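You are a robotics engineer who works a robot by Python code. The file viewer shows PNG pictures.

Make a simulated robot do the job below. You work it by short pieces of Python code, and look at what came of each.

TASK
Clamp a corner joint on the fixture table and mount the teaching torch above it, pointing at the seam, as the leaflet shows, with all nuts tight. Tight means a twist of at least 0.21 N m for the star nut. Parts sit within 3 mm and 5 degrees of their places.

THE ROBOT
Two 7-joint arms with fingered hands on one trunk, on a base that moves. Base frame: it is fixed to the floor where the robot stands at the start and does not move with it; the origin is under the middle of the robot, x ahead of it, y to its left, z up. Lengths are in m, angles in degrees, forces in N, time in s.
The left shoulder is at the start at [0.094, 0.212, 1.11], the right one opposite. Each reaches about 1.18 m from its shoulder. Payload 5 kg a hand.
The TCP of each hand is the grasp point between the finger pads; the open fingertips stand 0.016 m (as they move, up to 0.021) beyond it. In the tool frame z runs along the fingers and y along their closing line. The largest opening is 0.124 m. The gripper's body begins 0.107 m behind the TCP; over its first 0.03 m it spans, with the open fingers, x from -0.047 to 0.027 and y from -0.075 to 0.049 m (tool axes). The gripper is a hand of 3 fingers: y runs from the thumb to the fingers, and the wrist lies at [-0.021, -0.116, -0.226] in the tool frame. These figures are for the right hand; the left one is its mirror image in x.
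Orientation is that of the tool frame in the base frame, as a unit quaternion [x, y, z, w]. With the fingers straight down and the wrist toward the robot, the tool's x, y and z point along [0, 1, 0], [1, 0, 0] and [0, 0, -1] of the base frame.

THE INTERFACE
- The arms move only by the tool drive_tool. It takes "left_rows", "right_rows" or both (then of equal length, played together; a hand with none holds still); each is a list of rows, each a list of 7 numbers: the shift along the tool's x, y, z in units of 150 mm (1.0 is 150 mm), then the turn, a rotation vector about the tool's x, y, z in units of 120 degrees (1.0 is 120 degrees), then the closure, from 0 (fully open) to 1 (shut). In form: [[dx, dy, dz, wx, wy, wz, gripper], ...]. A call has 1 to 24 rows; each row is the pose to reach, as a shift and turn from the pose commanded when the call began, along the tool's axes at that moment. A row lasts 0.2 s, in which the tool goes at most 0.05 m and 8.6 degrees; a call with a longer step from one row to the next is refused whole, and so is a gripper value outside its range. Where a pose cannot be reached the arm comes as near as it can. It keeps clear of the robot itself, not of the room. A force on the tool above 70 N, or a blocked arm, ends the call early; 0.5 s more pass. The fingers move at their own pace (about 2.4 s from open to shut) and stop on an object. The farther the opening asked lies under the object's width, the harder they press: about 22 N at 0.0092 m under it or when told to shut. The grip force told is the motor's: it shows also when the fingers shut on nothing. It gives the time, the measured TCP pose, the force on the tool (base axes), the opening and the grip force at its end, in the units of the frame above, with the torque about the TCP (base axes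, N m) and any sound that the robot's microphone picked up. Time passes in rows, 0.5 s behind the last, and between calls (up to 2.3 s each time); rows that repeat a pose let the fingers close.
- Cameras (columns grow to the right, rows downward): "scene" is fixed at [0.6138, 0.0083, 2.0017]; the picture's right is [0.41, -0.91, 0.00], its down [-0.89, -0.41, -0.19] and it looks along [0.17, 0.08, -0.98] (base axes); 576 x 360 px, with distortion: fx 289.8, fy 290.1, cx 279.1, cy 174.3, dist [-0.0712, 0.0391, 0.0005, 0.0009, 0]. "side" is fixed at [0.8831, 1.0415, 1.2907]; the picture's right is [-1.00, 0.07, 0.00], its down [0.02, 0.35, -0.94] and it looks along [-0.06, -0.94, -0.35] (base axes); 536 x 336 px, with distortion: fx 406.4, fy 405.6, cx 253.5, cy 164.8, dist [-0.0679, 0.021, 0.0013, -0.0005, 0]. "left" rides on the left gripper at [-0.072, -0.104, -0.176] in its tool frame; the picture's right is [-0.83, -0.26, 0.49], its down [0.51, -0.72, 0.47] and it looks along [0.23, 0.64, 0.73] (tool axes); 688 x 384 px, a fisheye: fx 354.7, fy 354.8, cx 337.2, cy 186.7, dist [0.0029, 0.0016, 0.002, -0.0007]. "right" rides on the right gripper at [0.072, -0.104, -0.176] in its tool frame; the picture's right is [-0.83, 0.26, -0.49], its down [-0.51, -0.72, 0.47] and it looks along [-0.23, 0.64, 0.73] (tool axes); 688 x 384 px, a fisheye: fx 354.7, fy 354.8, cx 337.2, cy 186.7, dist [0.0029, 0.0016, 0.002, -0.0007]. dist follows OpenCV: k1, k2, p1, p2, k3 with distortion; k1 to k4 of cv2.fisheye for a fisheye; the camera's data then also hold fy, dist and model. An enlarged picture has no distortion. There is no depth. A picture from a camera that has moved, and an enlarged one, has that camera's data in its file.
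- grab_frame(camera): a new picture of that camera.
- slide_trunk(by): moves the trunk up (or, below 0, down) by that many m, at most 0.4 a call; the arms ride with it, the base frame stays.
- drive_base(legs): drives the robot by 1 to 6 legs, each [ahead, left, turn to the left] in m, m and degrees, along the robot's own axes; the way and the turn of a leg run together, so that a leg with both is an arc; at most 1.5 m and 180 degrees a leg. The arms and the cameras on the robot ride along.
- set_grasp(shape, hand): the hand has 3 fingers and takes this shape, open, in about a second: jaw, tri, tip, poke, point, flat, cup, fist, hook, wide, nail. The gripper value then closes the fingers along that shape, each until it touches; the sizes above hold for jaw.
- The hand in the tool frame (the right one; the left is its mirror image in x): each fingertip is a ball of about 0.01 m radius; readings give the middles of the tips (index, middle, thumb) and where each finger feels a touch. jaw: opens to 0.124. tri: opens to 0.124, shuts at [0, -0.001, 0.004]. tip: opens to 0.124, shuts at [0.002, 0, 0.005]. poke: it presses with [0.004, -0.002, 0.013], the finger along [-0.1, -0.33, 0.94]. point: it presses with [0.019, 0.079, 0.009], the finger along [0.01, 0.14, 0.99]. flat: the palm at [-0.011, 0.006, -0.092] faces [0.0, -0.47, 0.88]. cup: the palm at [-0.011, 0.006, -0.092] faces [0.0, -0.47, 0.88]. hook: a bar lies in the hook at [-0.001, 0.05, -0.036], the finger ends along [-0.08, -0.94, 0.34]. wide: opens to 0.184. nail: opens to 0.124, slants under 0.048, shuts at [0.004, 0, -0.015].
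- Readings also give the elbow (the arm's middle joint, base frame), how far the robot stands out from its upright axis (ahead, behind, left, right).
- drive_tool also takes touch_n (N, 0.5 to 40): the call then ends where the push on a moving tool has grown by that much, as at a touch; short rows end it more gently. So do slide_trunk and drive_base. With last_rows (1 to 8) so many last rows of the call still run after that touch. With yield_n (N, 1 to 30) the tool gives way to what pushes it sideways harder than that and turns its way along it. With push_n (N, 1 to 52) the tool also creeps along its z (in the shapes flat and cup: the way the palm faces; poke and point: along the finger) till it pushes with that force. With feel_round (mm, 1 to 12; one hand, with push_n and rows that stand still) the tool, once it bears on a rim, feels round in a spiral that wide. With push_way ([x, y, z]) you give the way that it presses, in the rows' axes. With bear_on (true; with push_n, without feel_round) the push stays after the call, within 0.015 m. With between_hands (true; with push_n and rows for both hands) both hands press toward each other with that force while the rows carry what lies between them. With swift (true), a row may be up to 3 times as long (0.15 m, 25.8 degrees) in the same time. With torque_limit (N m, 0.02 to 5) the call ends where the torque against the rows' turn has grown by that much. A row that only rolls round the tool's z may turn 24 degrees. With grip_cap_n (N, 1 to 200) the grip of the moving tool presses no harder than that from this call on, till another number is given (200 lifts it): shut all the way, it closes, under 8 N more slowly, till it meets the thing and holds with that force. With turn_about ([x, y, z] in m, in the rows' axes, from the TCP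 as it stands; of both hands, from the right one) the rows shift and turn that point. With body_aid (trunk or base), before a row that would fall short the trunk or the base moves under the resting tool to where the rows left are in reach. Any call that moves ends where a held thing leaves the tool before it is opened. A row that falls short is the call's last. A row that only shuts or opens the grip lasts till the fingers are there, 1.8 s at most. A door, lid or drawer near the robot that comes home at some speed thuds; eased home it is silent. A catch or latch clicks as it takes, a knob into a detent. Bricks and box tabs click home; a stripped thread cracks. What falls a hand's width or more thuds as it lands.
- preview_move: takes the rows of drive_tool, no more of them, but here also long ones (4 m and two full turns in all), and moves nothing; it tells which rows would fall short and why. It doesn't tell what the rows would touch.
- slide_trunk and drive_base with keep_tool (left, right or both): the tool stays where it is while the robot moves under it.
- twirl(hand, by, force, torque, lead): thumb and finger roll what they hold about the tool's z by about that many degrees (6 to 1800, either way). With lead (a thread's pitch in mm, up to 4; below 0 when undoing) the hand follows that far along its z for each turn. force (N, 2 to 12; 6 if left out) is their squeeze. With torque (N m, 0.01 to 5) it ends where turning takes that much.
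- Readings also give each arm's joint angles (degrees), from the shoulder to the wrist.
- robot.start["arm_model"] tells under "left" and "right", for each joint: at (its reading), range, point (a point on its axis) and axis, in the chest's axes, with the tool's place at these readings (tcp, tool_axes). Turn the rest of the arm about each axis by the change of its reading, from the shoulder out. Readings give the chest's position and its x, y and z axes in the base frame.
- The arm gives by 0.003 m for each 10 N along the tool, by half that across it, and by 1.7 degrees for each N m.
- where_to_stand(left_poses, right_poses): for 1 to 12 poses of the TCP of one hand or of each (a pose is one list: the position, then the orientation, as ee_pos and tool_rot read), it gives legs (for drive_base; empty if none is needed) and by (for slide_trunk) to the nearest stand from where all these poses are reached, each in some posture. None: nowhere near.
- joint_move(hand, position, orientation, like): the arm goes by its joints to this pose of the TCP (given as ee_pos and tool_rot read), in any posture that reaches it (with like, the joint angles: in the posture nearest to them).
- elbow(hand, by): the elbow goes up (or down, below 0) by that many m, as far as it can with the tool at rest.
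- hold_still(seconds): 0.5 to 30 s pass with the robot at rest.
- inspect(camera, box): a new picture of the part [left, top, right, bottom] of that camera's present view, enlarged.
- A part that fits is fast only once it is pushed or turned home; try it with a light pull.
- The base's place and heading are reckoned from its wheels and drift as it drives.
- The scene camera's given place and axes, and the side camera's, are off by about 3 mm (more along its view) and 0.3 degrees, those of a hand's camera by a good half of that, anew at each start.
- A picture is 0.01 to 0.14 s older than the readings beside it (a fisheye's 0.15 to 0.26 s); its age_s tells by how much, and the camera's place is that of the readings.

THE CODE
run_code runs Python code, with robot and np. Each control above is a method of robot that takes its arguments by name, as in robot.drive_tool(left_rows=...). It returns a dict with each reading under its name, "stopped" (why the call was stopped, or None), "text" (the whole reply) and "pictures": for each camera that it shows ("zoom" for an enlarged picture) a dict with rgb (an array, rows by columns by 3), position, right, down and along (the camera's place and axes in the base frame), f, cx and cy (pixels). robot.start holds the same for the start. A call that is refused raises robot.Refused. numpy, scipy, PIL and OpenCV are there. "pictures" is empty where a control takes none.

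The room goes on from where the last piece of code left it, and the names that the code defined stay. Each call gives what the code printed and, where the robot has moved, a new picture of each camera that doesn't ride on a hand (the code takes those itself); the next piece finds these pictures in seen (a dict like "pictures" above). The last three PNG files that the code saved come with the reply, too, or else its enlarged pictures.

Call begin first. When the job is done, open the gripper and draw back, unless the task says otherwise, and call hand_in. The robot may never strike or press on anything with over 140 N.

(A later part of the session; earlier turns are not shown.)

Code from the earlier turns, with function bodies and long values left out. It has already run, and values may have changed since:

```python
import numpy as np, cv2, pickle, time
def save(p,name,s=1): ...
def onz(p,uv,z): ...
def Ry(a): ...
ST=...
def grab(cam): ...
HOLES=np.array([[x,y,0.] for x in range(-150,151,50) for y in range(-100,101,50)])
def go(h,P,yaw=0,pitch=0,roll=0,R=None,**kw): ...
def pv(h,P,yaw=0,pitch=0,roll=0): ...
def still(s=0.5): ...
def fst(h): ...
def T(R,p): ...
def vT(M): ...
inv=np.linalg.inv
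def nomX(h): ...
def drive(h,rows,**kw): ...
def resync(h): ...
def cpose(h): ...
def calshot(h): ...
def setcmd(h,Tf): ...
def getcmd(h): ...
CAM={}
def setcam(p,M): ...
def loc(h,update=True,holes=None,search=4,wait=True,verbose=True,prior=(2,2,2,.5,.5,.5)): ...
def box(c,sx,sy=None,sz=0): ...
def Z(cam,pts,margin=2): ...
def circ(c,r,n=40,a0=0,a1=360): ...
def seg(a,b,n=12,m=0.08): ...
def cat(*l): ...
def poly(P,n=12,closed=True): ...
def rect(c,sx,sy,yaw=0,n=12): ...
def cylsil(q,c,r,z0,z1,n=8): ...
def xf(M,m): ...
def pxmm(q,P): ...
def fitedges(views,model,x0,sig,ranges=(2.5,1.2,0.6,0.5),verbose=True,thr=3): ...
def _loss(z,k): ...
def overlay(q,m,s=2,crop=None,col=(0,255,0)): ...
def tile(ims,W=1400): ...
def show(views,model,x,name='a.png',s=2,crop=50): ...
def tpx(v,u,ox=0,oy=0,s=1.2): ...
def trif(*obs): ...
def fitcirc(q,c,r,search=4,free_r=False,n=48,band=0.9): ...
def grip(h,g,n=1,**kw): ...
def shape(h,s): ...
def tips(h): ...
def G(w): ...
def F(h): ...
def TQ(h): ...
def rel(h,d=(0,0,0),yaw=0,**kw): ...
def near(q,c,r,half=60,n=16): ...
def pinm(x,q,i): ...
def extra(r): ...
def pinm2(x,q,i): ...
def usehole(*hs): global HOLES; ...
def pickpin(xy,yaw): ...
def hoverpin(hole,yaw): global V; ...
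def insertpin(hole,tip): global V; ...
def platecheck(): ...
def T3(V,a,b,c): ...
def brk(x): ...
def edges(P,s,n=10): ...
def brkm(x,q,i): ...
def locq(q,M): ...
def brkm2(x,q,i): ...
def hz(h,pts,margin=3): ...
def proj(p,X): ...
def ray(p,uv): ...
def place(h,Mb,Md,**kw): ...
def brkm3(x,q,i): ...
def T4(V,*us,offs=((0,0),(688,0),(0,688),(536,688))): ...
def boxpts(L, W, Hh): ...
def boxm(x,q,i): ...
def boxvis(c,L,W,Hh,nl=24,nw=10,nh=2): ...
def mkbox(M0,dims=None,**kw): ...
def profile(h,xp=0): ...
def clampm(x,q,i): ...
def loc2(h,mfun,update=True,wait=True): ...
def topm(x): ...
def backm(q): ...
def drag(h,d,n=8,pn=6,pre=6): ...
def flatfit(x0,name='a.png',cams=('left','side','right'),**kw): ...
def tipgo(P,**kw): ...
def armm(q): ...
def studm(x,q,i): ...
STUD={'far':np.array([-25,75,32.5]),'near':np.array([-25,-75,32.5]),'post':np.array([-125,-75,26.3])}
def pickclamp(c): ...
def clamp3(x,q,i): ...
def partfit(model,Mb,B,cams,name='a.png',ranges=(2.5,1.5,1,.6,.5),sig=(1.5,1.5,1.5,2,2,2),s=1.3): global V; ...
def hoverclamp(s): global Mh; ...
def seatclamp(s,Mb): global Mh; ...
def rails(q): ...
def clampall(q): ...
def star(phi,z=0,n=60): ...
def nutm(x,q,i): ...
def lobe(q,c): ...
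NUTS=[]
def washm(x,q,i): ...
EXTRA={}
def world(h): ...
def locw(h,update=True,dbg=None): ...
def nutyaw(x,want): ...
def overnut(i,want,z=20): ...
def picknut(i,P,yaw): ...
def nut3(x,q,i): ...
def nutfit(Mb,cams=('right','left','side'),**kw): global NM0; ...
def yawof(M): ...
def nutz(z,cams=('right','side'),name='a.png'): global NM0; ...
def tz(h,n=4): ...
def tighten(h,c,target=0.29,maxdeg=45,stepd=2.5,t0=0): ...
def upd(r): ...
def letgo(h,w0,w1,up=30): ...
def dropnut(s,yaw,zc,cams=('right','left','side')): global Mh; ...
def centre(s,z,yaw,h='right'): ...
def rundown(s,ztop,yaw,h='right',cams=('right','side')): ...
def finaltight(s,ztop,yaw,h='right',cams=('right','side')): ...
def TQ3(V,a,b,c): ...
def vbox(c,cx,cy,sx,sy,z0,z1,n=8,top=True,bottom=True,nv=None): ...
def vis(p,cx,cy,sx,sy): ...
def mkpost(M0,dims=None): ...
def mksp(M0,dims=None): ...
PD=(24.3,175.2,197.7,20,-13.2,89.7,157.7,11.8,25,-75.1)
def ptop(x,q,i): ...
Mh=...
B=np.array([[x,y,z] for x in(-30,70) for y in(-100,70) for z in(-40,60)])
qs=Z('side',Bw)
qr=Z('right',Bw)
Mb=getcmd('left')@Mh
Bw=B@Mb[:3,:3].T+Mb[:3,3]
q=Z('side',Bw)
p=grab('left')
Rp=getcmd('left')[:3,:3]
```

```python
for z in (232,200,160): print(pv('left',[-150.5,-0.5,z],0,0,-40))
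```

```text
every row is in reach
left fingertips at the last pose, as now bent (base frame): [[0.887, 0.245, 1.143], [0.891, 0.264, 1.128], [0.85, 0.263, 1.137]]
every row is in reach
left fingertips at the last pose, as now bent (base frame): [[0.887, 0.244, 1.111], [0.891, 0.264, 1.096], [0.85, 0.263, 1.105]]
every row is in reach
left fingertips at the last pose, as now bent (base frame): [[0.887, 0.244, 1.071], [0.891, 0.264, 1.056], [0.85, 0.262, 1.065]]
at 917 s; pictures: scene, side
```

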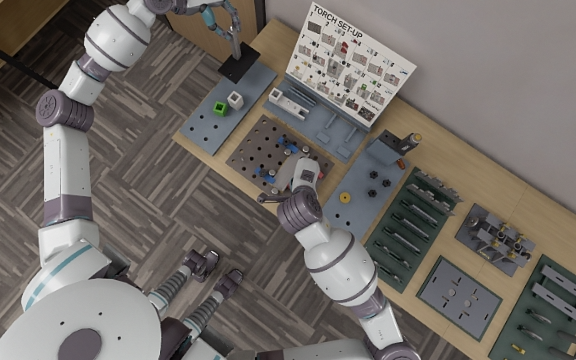

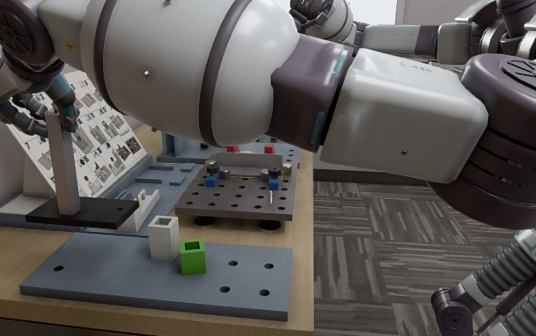

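```python
r=go('left',[-150.5,-0.5,232],R=Rp,step=0.010); still(1.0); fst('left')
r=go('left',[-150.5,-0.5,205],R=Rp,step=0.006); still(1.0); fst('left')
print(HOLES)
usehole(*[(x,y) for x in(-150,-100) for y in(-100,-50,0,50)])
print(len(HOLES))
locw('right',dbg='b.png'); locw('left',dbg='c.png')
Mb=CAM['left'][2]@Mh
PB=np.array([[x,y,z] for x in(-30,70) for y in(-100,70) for z in(-15,200)])
Mb=partfit(mkpost(Mb,PD),Mb,PB,('left','right','side'),s=1); print(np.round(vT(Mb),2))
```

```text
l t 925.0 P [-151.3    0.1  233. ] ypr [ -0.18  -0.23 -40.01] F [-0.1  0.2 -7.2] T [ 0.05  0.07 -0.05] w 0.0195 gf 22.0
l t 927.3 P [-151.8    0.2  205.6] ypr [ -0.18  -0.23 -40.01] F [-0.   0.2 -7.7] T [0.07 0.07 0.04] w 0.0195 gf 21.7
[[-150. -100.    0.]
 [-150.  -50.    0.]
 [-150.    0.    0.]
 [-150.   50.    0.]
 [-150.  100.    0.]
 [-100. -100.    0.]
 [-100.  -50.    0.]
 [-100.    0.    0.]
 [-100.   50.    0.]
 [-100.  100.    0.]
 [ -50. -100.    0.]
 [ -50.  -50.    0.]
 [ -50.    0.    0.]
 [ -50.   50.    0.]
 [ -50.  100.    0.]
 [   0.    0.    0.]
 [ 100. -100.    0.]
 [ 100.    0.    0.]
 [ 100.  100.    0.]
 [ 150. -100.    0.]
 [ 150.    0.    0.]
 [ 150.  100.    0.]]
14
loc2 right TCP [110.92 -38.15 189.65] ypr [14.98 -0.06 -0.18] true-cmd [ 0.35  0.08 -0.23]
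loc2 left TCP [-151.25   -0.1   205.77] ypr [ -0.05  -0.26 -40.01] true-cmd [-0.75  0.4   0.77]
fit [-152.4     1.56   45.1     0.69    0.76    0.19] sd [0.1  0.09 0.08 0.04 0.04 0.09] inl ['0.14', '0.27', '0.51']
[-152.4     1.56   45.1     0.69    0.76    0.19]
at 928 s; pictures: scene, side, b.png, c.png, a.png
```

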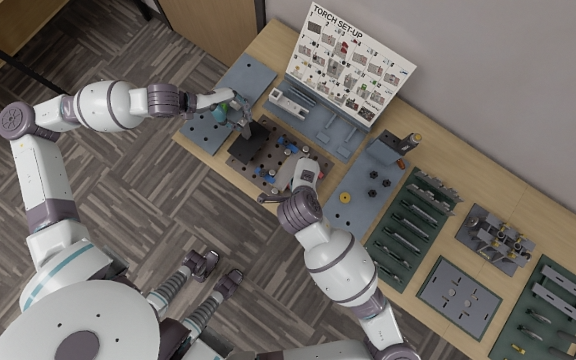

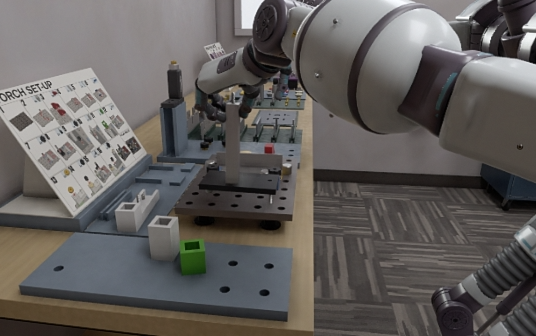

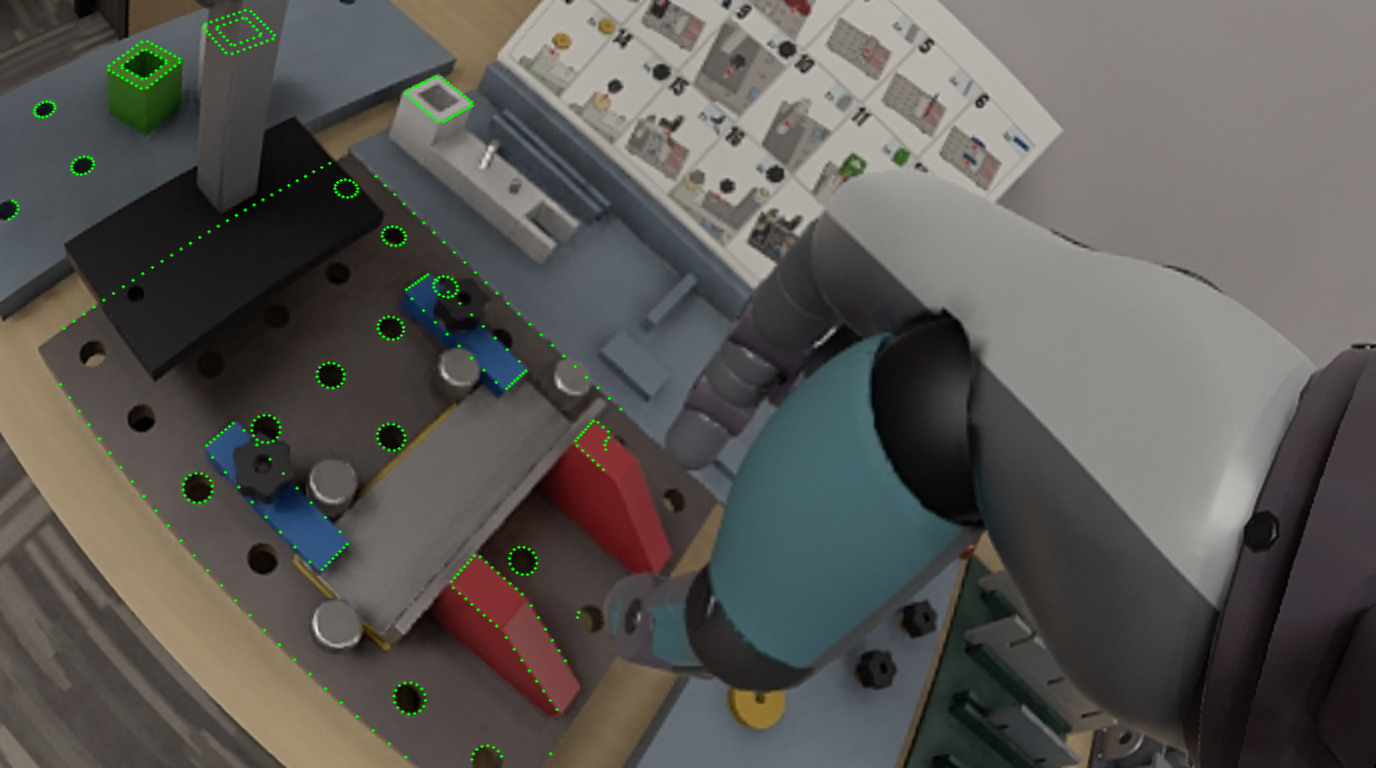

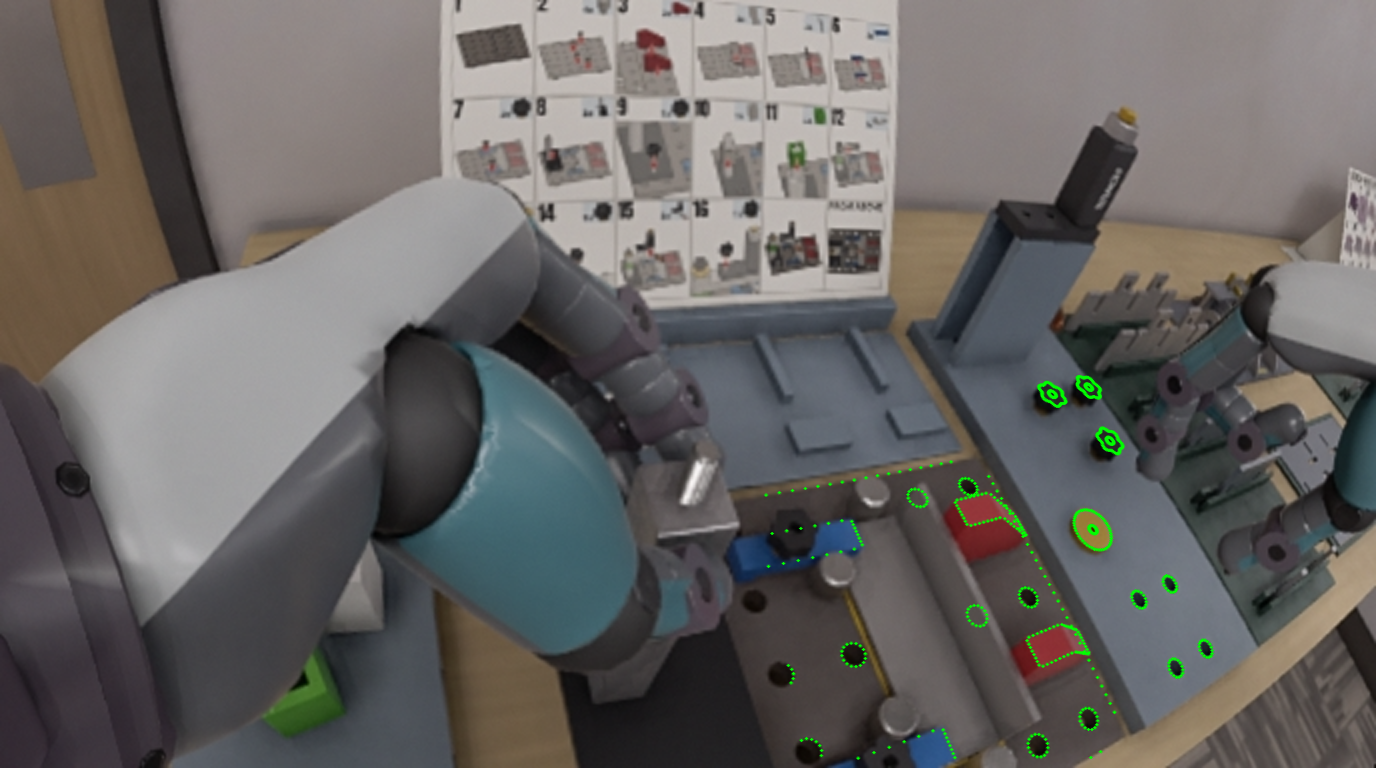

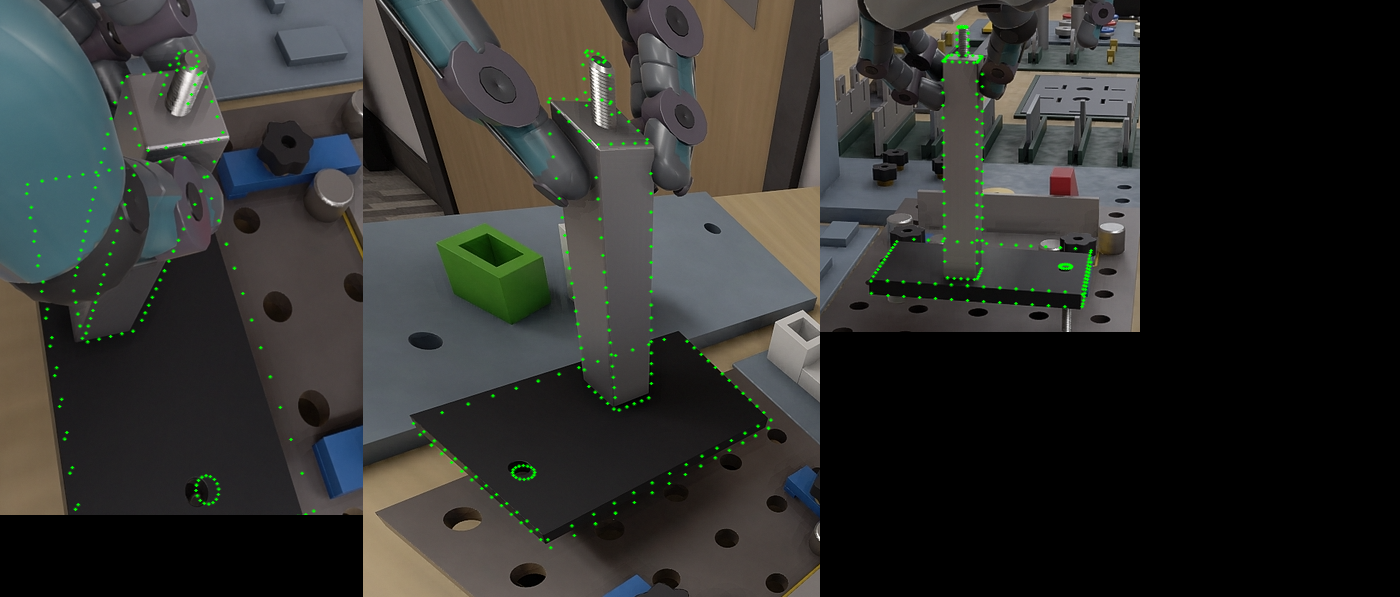

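```python
M0=Mb.copy()
G0=np.array([0,0,156.])
Mt=M0@T(np.eye(3),G0)@T(Ry(1.3),[0,0,0])@T(np.eye(3),-G0)
Mb=partfit(mkpost(Mt,PD),Mt,PB,('left','right','side'),s=1.5,ranges=(5,3,2,1.2,.8,.5),sig=(4,4,4,3,3,3)); print(np.round(vT(Mb),2))
```

```text
fit [-156.1     2.32   45.29    0.86    2.59   -0.36] sd [0.05 0.04 0.05 0.02 0.03 0.05] inl ['0.43', '0.83', '0.73']
[-156.1     2.32   45.29    0.86    2.59   -0.36]
at 928 s; pictures: a.png
```

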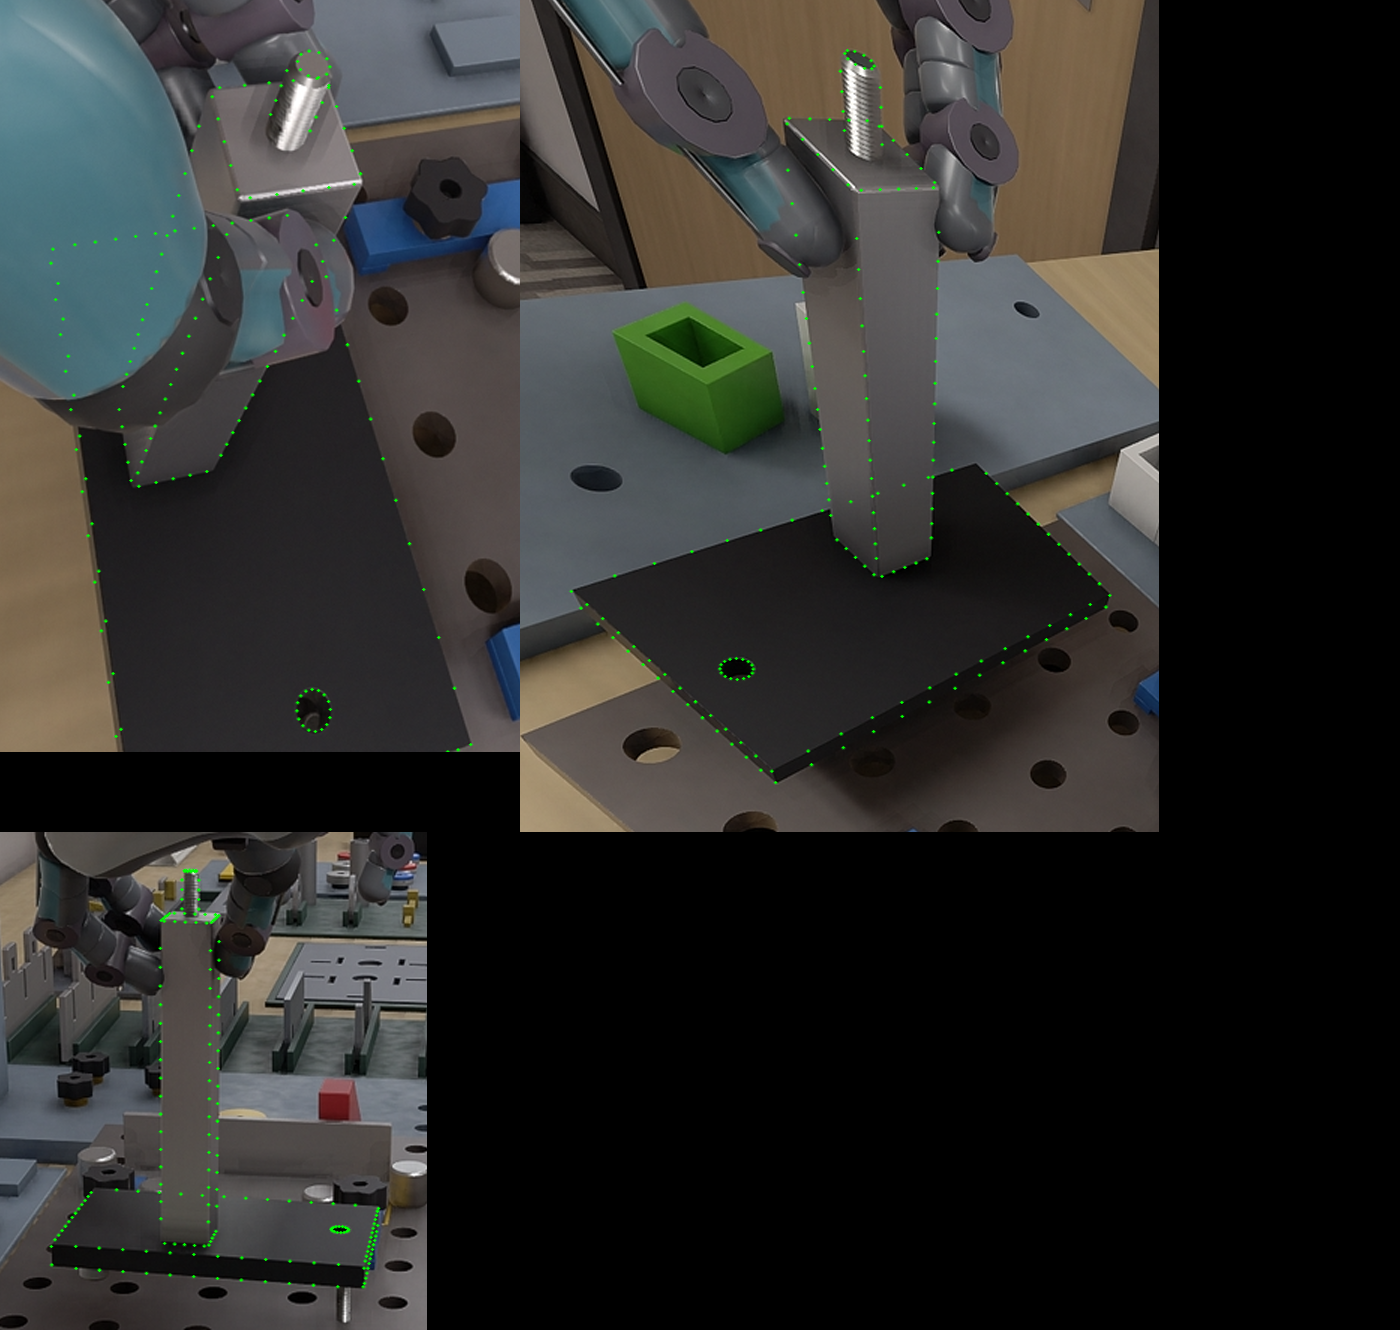

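```python
print(STUD)
Mh=inv(CAM['left'][2])@Mb
def postfit(**kw):
    global Mh
    locw('right'); locw('left')
    Mb=CAM['left'][2]@Mh
    kw.setdefault('ranges',(3,2,1.2,.8,.5))
    Mb=partfit(mkpost(Mb,PD),Mb,PB,('left','right','side'),s=1.3,sig=(3,3,3,2,2,2),**kw)
    Mh=inv(CAM['left'][2])@Mb
    print('hole',np.round((Mb@[25,-75,0,1])[:3],2),'peg',np.round((Mb@[0,50,-12,1])[:3],2)); return Mb
place('left',Mb,T(np.eye(3),[-150,0,36]),step=0.002,astep=0.5); still(1); fst('left')
Mb=postfit()
```

```text
{'far': array([-25. ,  75. ,  32.5]), 'near': array([-25. , -75. ,  32.5]), 'post': array([-125. ,  -75. ,   26.3])}
l t 930.9 P [-153.4   -0.7  196.4] ypr [  0.3   -0.78 -42.38] F [-0.  -0.3 -7.8] T [ 0.07  0.07 -0.01] w 0.0195 gf 21.7
loc2 right TCP [110.89 -38.22 189.71] ypr [14.97 -0.04 -0.19] true-cmd [-0.03 -0.07  0.05]
loc2 left TCP [-152.94   -0.86  196.84] ypr [  0.36  -0.99 -42.49] true-cmd [-0.54 -0.86  0.29]
fit [-152.95   -0.83   36.18    0.11    0.97    0.79] sd [0.07 0.04 0.05 0.02 0.03 0.05] inl ['0.38', '0.86', '0.62']
hole [-126.92  -75.48   35.6 ] peg [-153.84   49.19   24.28]
at 932 s; pictures: scene, side, a.png
```

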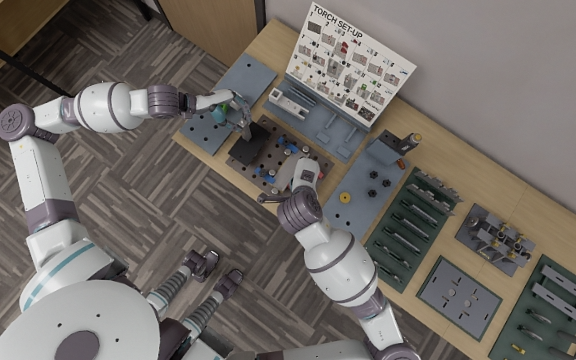

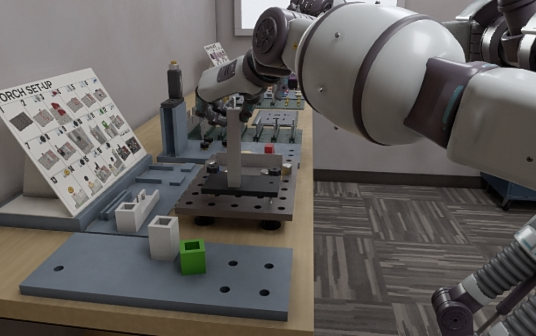

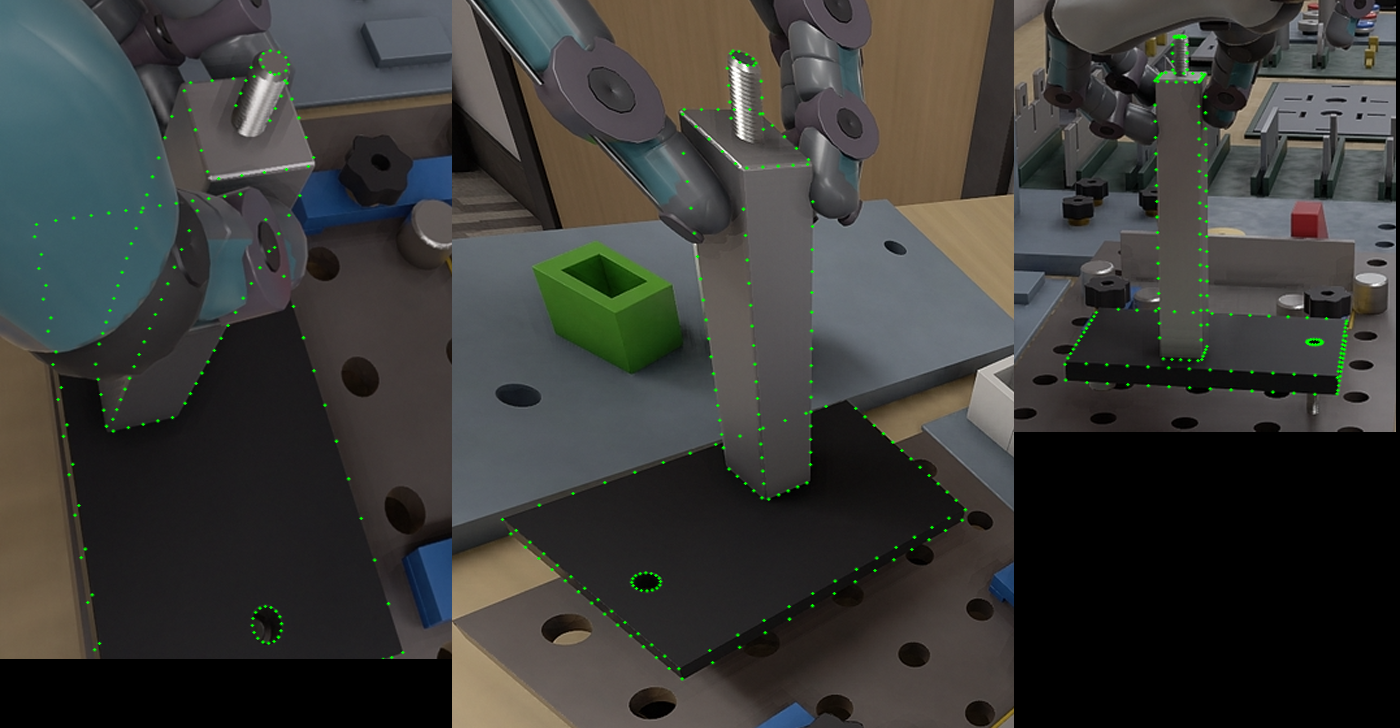

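```python
place('left',Mb,T(Ry(0.5),[-150,0,30.5]),step=0.0015,astep=0.4); still(1); fst('left')
Mb=postfit()
```

```text
l t 934.2 P [-151.4   -0.7  190.6] ypr [ -0.82  -1.33 -43.02] F [ 0.6 -0.1 -8. ] T [ 0.05  0.09 -0.03] w 0.0195 gf 21.6
loc2 right TCP [110.97 -38.21 189.65] ypr [14.98 -0.03 -0.17] true-cmd [ 0.07  0.01 -0.06]
loc2 left TCP [-151.18    0.34  191.42] ypr [ -0.62  -1.32 -43.07] true-cmd [0.11 0.04 0.26]
fit [-150.17   -0.25   30.49   -0.19    0.65   -0.19] sd [0.06 0.04 0.05 0.02 0.03 0.05] inl ['0.34', '0.84', '0.81']
hole [-125.42  -75.33   30.45] peg [-150.14   49.71   18.33]
at 935 s; pictures: scene, side, a.png
```

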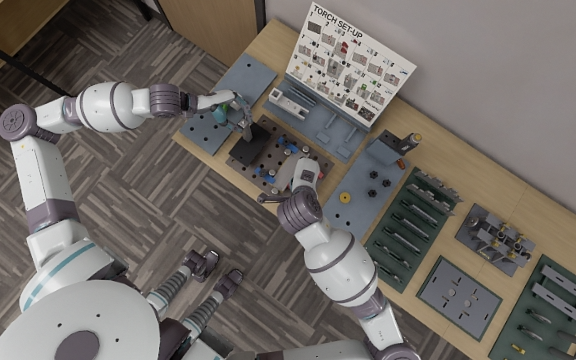

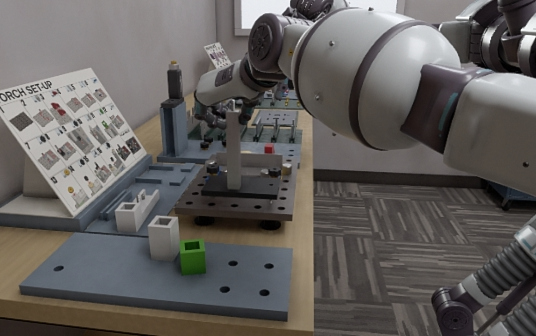

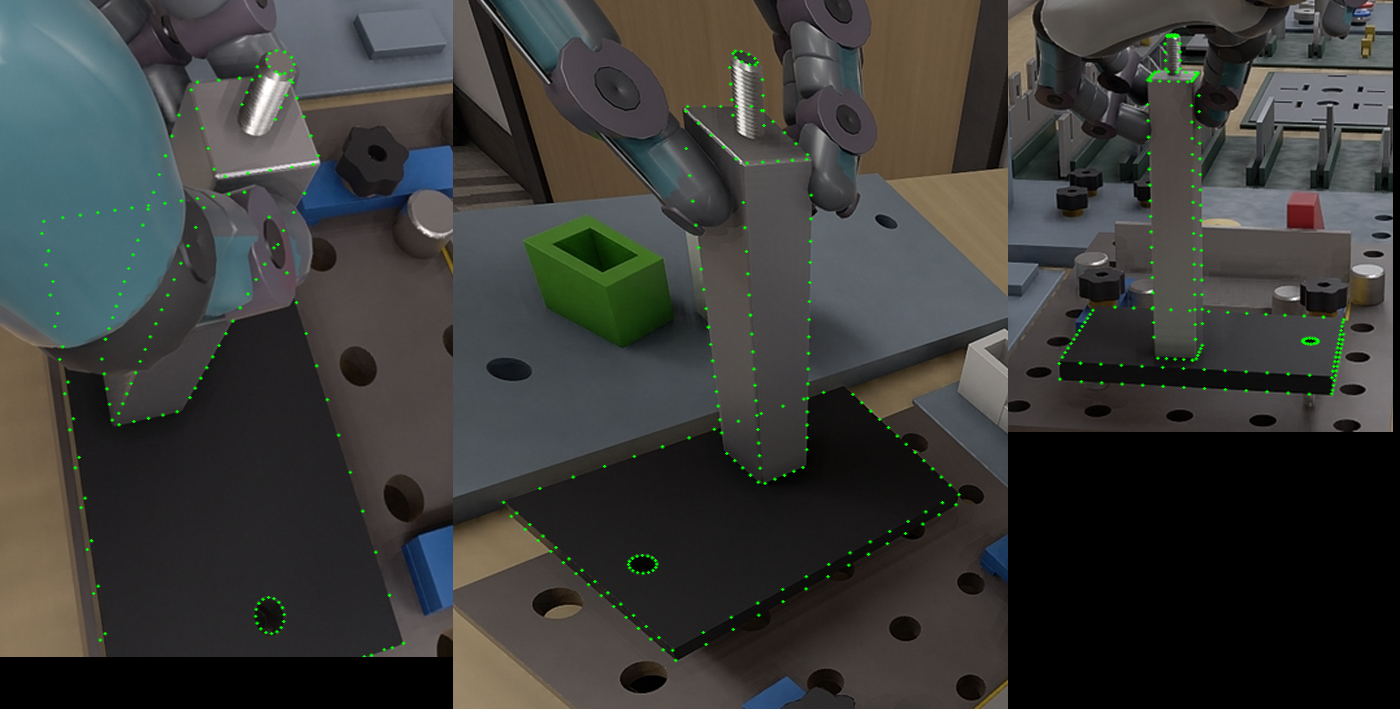

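```python
rel('left',[0.3,0.3,-1],step=0.001)
r=rel('left',[0,0,-13],step=0.001,touch_n=2.5); print(r['stopped']); still(1); fst('left')
Mb=postfit()
```

```text
None
l t 939.9 P [-150.2    0.   177.6] ypr [ -0.82  -1.33 -43.02] F [ 0.5  0.2 -7.6] T [0.05 0.13 0.01] w 0.0197 gf 22.3
loc2 right TCP [110.97 -38.18 189.6 ] ypr [14.99 -0.03 -0.17] true-cmd [-0.    0.04 -0.04]
loc2 left TCP [-150.67    0.59  177.75] ypr [ -0.65  -1.37 -43.05] true-cmd [ 0.21 -0.05  0.34]
fit [-150.03    0.73   16.32    0.2     0.68   -0.59] sd [0.06 0.04 0.05 0.02 0.03 0.05] inl ['0.41', '0.81', '0.67']
hole [-125.8   -74.52   15.77] peg [-149.66   50.77    4.5 ]
at 941 s; pictures: scene, side, a.png
```

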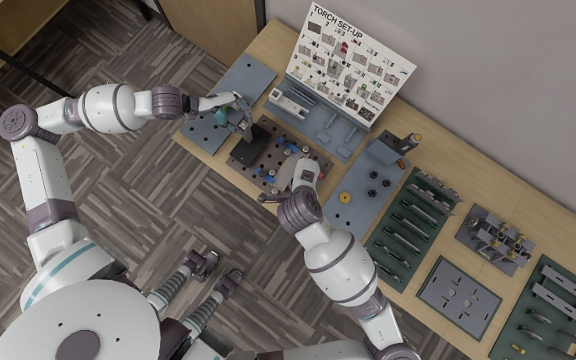

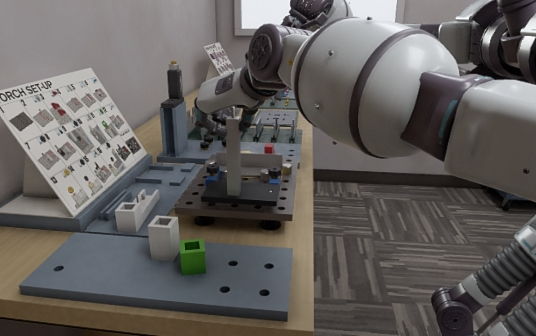

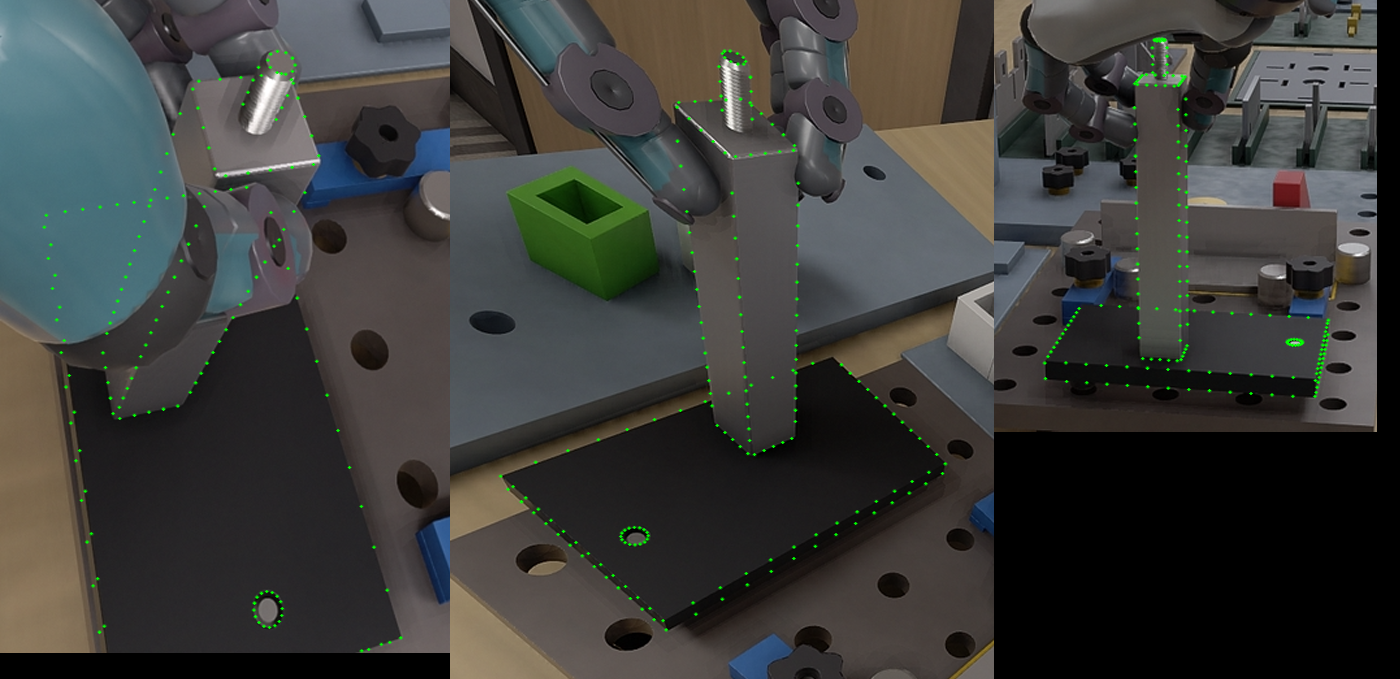

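```python
rel('left',[0,-0.5,-1],yaw=0.3,step=0.001)
r=rel('left',[0,0,-18],step=0.001,touch_n=5); print(r['stopped']); still(1); fst('left')
Mb=postfit()
```

```text
STOP stopped in row 19 (left hand): the force on the tool changed by as much as was asked; the commanded pose now lies on the row's line, as far along as the tool got
stopped in row 19 (left hand): the force on the tool changed by as much as was asked; the commanded pose now lies on the row's line, as far along as the tool got
l t 947.1 P [-150.9    0.2  160.6] ypr [ -0.23  -0.91 -43.38] F [-1.3  0.5 -6.7] T [0.02 0.05 0.01] w 0.0196 gf 21.3
loc2 right TCP [110.86 -38.21 189.76] ypr [14.97 -0.06 -0.18] true-cmd [-0.1  -0.04  0.16]
loc2 left TCP [-151.63    0.24  161.76] ypr [ -0.17  -1.01 -43.34] true-cmd [-0.91 -0.5   1.4 ]
fit [-149.82   -0.01    0.4    -0.01    0.25    0.15] sd [0.06 0.04 0.05 0.02 0.03 0.06] inl ['0.36', '0.82', '0.66']
hole [-124.63  -74.95    0.3 ] peg [-150.     49.99  -11.6 ]
at 948 s; pictures: scene, side, a.png
```

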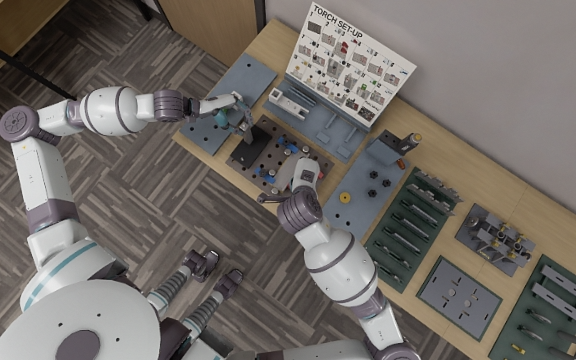

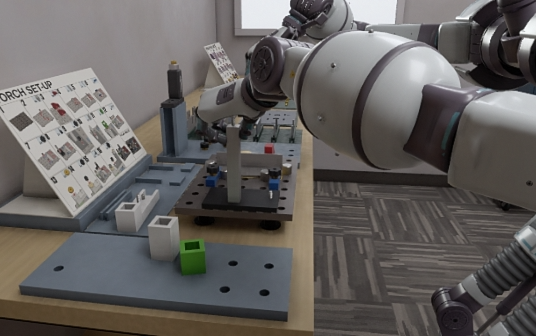

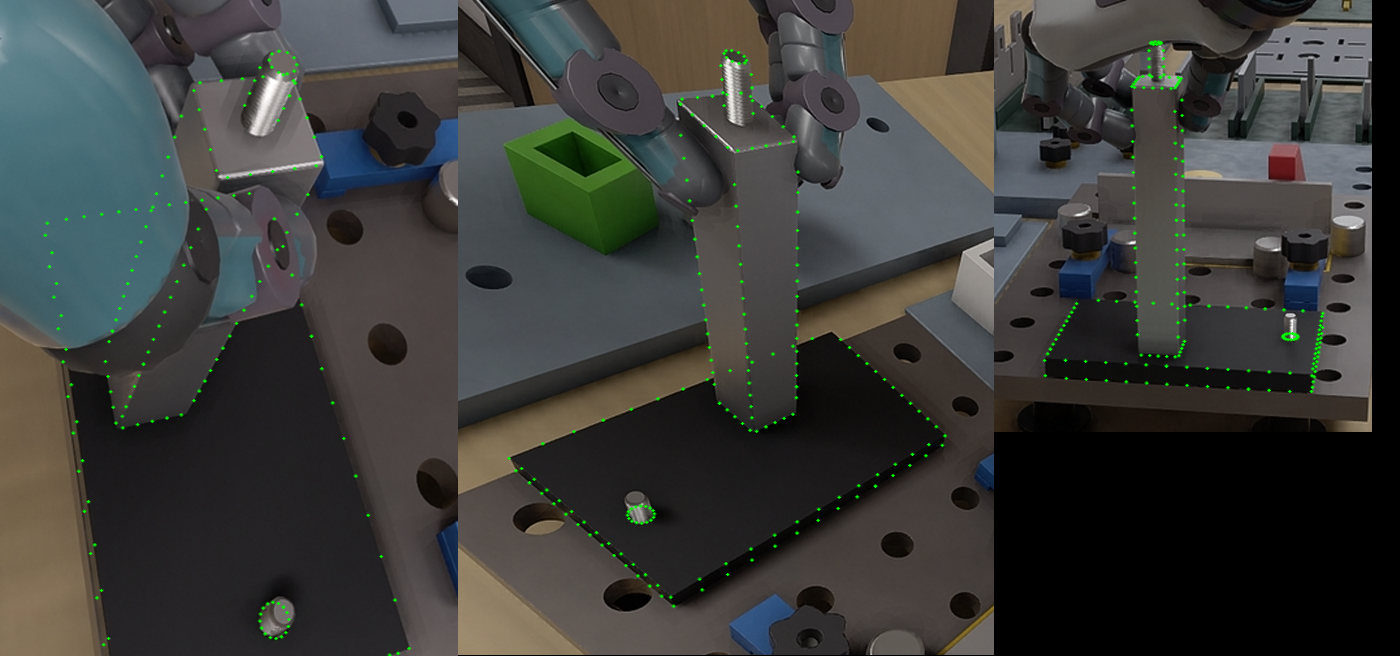

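```python
r=rel('left',[0,0,-2],step=0.0007); still(); fst('left')
drive('left',[[0,0,0,0,0,0,G(w)] for w in (10,16,20,24,28,33,38,44,50,56)]); still(); fst('left')
zt=getcmd('left')[:3,2]
rel('left',-zt*30,step=0.005); rel('left',-zt*60,step=0.012); still(); fst('left')
locw('right'); locw('left',dbg='b.png')
Mp=partfit(mkpost(Mb,PD),Mb,PB,('left','right','side'),s=1.3,sig=(3,3,3,2,2,2))
```

```text
l t 949.4 P [-151.3    1.6  160.5] ypr [ -0.23  -0.91 -43.38] F [-2.6  1.5 -1. ] T [ 0.13  0.04 -0.01] w 0.0196 gf 22.3
l t 955.0 P [-151.5    1.5  160.8] ypr [ -0.16  -0.93 -43.56] F [ 0.6 -0.1 -0.6] T [-0.01 -0.01 -0.03] w 0.0559 gf 0.1
l t 958.5 P [-212.6    1.6  223.1] ypr [ -0.22  -1.11 -43.22] F [0.2 0.5 0.3] T [ 0.   -0.02  0.  ] w 0.0559 gf 0.2
loc2 right TCP [111.07 -38.76 190.04] ypr [14.97 -0.01 -0.18] true-cmd [ 0.21 -0.55  0.28]
loc2 left TCP [-213.43    1.71  223.84] ypr [ -0.12  -1.18 -43.09] true-cmd [-0.03  0.14 -1.37]
fit [-149.4     0.06   -0.01   -0.12   -0.05    0.04] sd [0.07 0.04 0.05 0.02 0.03 0.05] inl ['0.41', '0.86', '0.73']
at 960 s; pictures: scene, side, b.png, a.png
```

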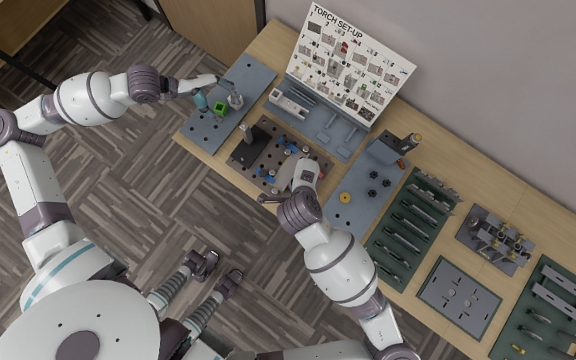

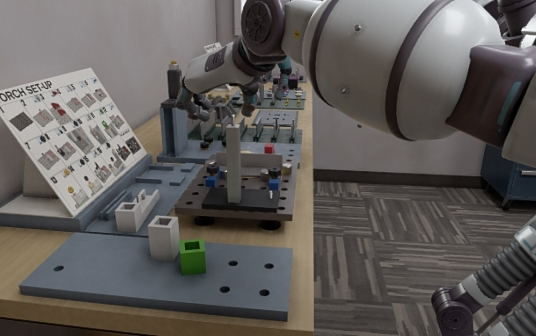

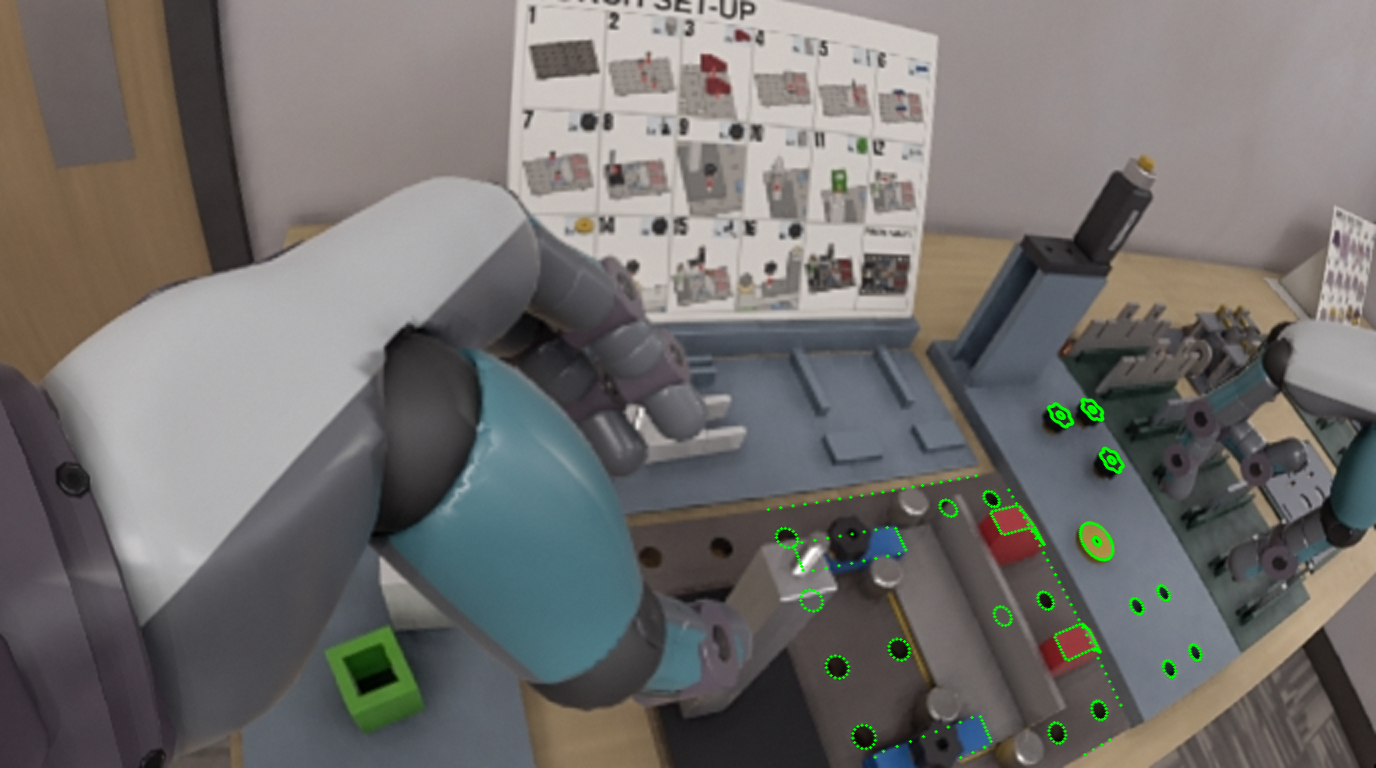

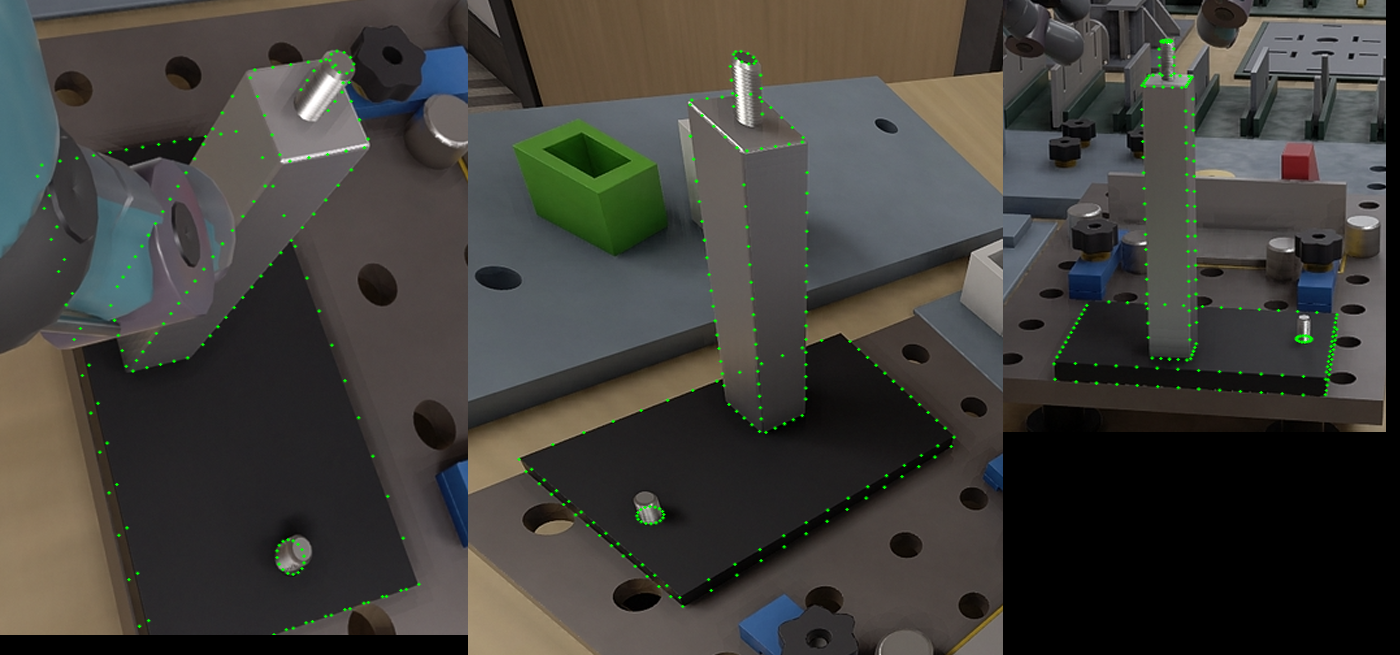

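```python
POSTP=Mp.copy()
print(ST['right_joints'] if 'right_joints' in ST else list(ST.keys()))
print([ (j['at'],j['range']) for j in robot.start['arm_model']['right']['joints']] if 'joints' in robot.start['arm_model']['right'] else robot.start['arm_model']['right'])
for yaw in (-30,-45,-60,-75,-90,90,105,120):
    print(yaw, pv('right',[-125,-75,32],yaw).split('\n')[0])
print(NUTS)
```

```text
['stopped', 'text', 'clock', 'left_ee_pos', 'left_tool_rot', 'left_wrist_force', 'left_ft_torque', 'left_grip_width', 'left_grasp_force', 'left_shape', 'left_fingertips', 'left_joint angles', 'left_elbow', 'right_ee_pos', 'right_tool_rot', 'right_wrist_force', 'right_ft_torque', 'right_grip_width', 'right_grasp_force', 'right_shape', 'right_fingertips', 'right_joint angles', 'right_elbow', 'trunk travel left (down, up)', 'robot x, y, heading', 'stands out', 'chest position', 'chest axes', 'pictures', 'arm_model', "left joints allow a turn about the tool's z of", "right joints allow a turn about the tool's z of", 'stopped in row 11 (left hand)', 'stopped in row 9 (right hand)', 'stopped in row 10 (right hand)', 'stopped in row 8 (right hand)', 'stopped in row 13 (right hand)', 'stopped in row 21 (left hand)', 'stopped in row 7 (right hand)', 'fingers rolled', 'strokes', 'stopped in row 22 (right hand)', 'stopped in row 19 (left hand)', 'left_mean force', 'right_mean force']
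{'at': [96.33, 54.02, -22.9, 131.59, 68.05, -115.17, 51.49], 'range': [[-66.0, 170.0], [-23.0, 147.0], [-147.0, 147.0], [2.0, 144.0], [-164.0, 164.0], [-115.0, 115.0], [-172.0, 172.0]], 'point': [[0.02, -0.128, 0.0], [0.02, -0.2117, 0.0], [0.1038, -0.3279, 0.0093], [0.3069, -0.5907, 0.0651], [0.2952, -0.5069, 0.1839], [0.2263, -0.2943, 0.3844], [0.2786, -0.2943, 0.3674]], 'axis': [[0.0, -1.0, 0.0], [0.1103, 0.0, -0.9939], [0.5839, -0.8092, 0.0648], [-0.7838, -0.5412, 0.3045], [-0.2295, 0.7081, 0.6678], [0.2422, -0.623, 0.7438], [0.9508, -0.0002, -0.3098]], 'slides': [False, False, False, False, False, False, False], 'tcp': [0.4504, -0.2729, 0.2659], 'tool_axes': [[0.0003, 1.0, 0.0003], [0.8196, -0.0005, 0.5729], [0.5729, 0.0001, -0.8196]]}
-30 every row is in reach
-45 every row is in reach
-60 every row is in reach
-75 every row is in reach
-90 right hand would fall short: row 1 (row 1: the arm would meet the other arm; short by 0.01 m and 4.0 degrees; the last pose is in reach with the trunk moved by -0.05 m; with body_aid the robot looks for a place from which the rows are in reach)
90 every row is in reach
105 every row is in reach
120 every row is in reach
[array([273.5611, 111.9983, -14.1   ,  39.078 ]), array([370.2422,  53.3563, -14.1   ,  34.0392]), array([361.0062, 119.4126, -14.1   ,  26.0525]), array([325.4316, 185.1256, -14.1   ,  12.3552]), array([385.3383, 186.5739, -14.1   ,  47.5329])]
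at 960 s; pictures: scene, side
```

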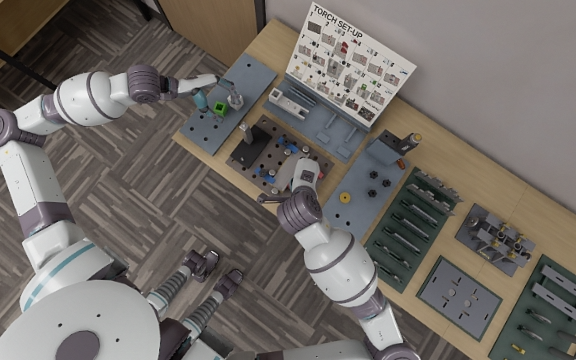

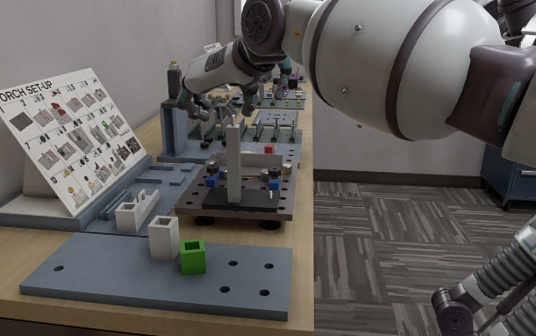

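```python
print(ST['left_joint angles'],ST['right_joint angles'])
EXTRA['base']=xf(POSTP,rect([20,-13.2,11.8],89.7,157.7,0,14))
r=go('left',[-400,60,300],-20,0,-30,step=0.025); fst('left')
locw('left',dbg='b.png')
```

```text
[102.7, 72.4, -66.3, 117.4, 89.0, -46.9, 59.8] [112.2, 51.4, -71.2, 125.5, 64.2, -83.9, 56.9]
l t 961.9 P [-398.2   60.8  300.7] ypr [-20.1    0.17 -30.27] F [ 1.1 -0.4  0.2] T [ 0.01 -0.02 -0.01] w 0.0559 gf 0.1
loc2 left TCP [-398.39   60.09  299.52] ypr [-19.9    0.16 -30.11] true-cmd [ 1.61  0.09 -0.48]
at 962 s; pictures: scene, side, b.png
```

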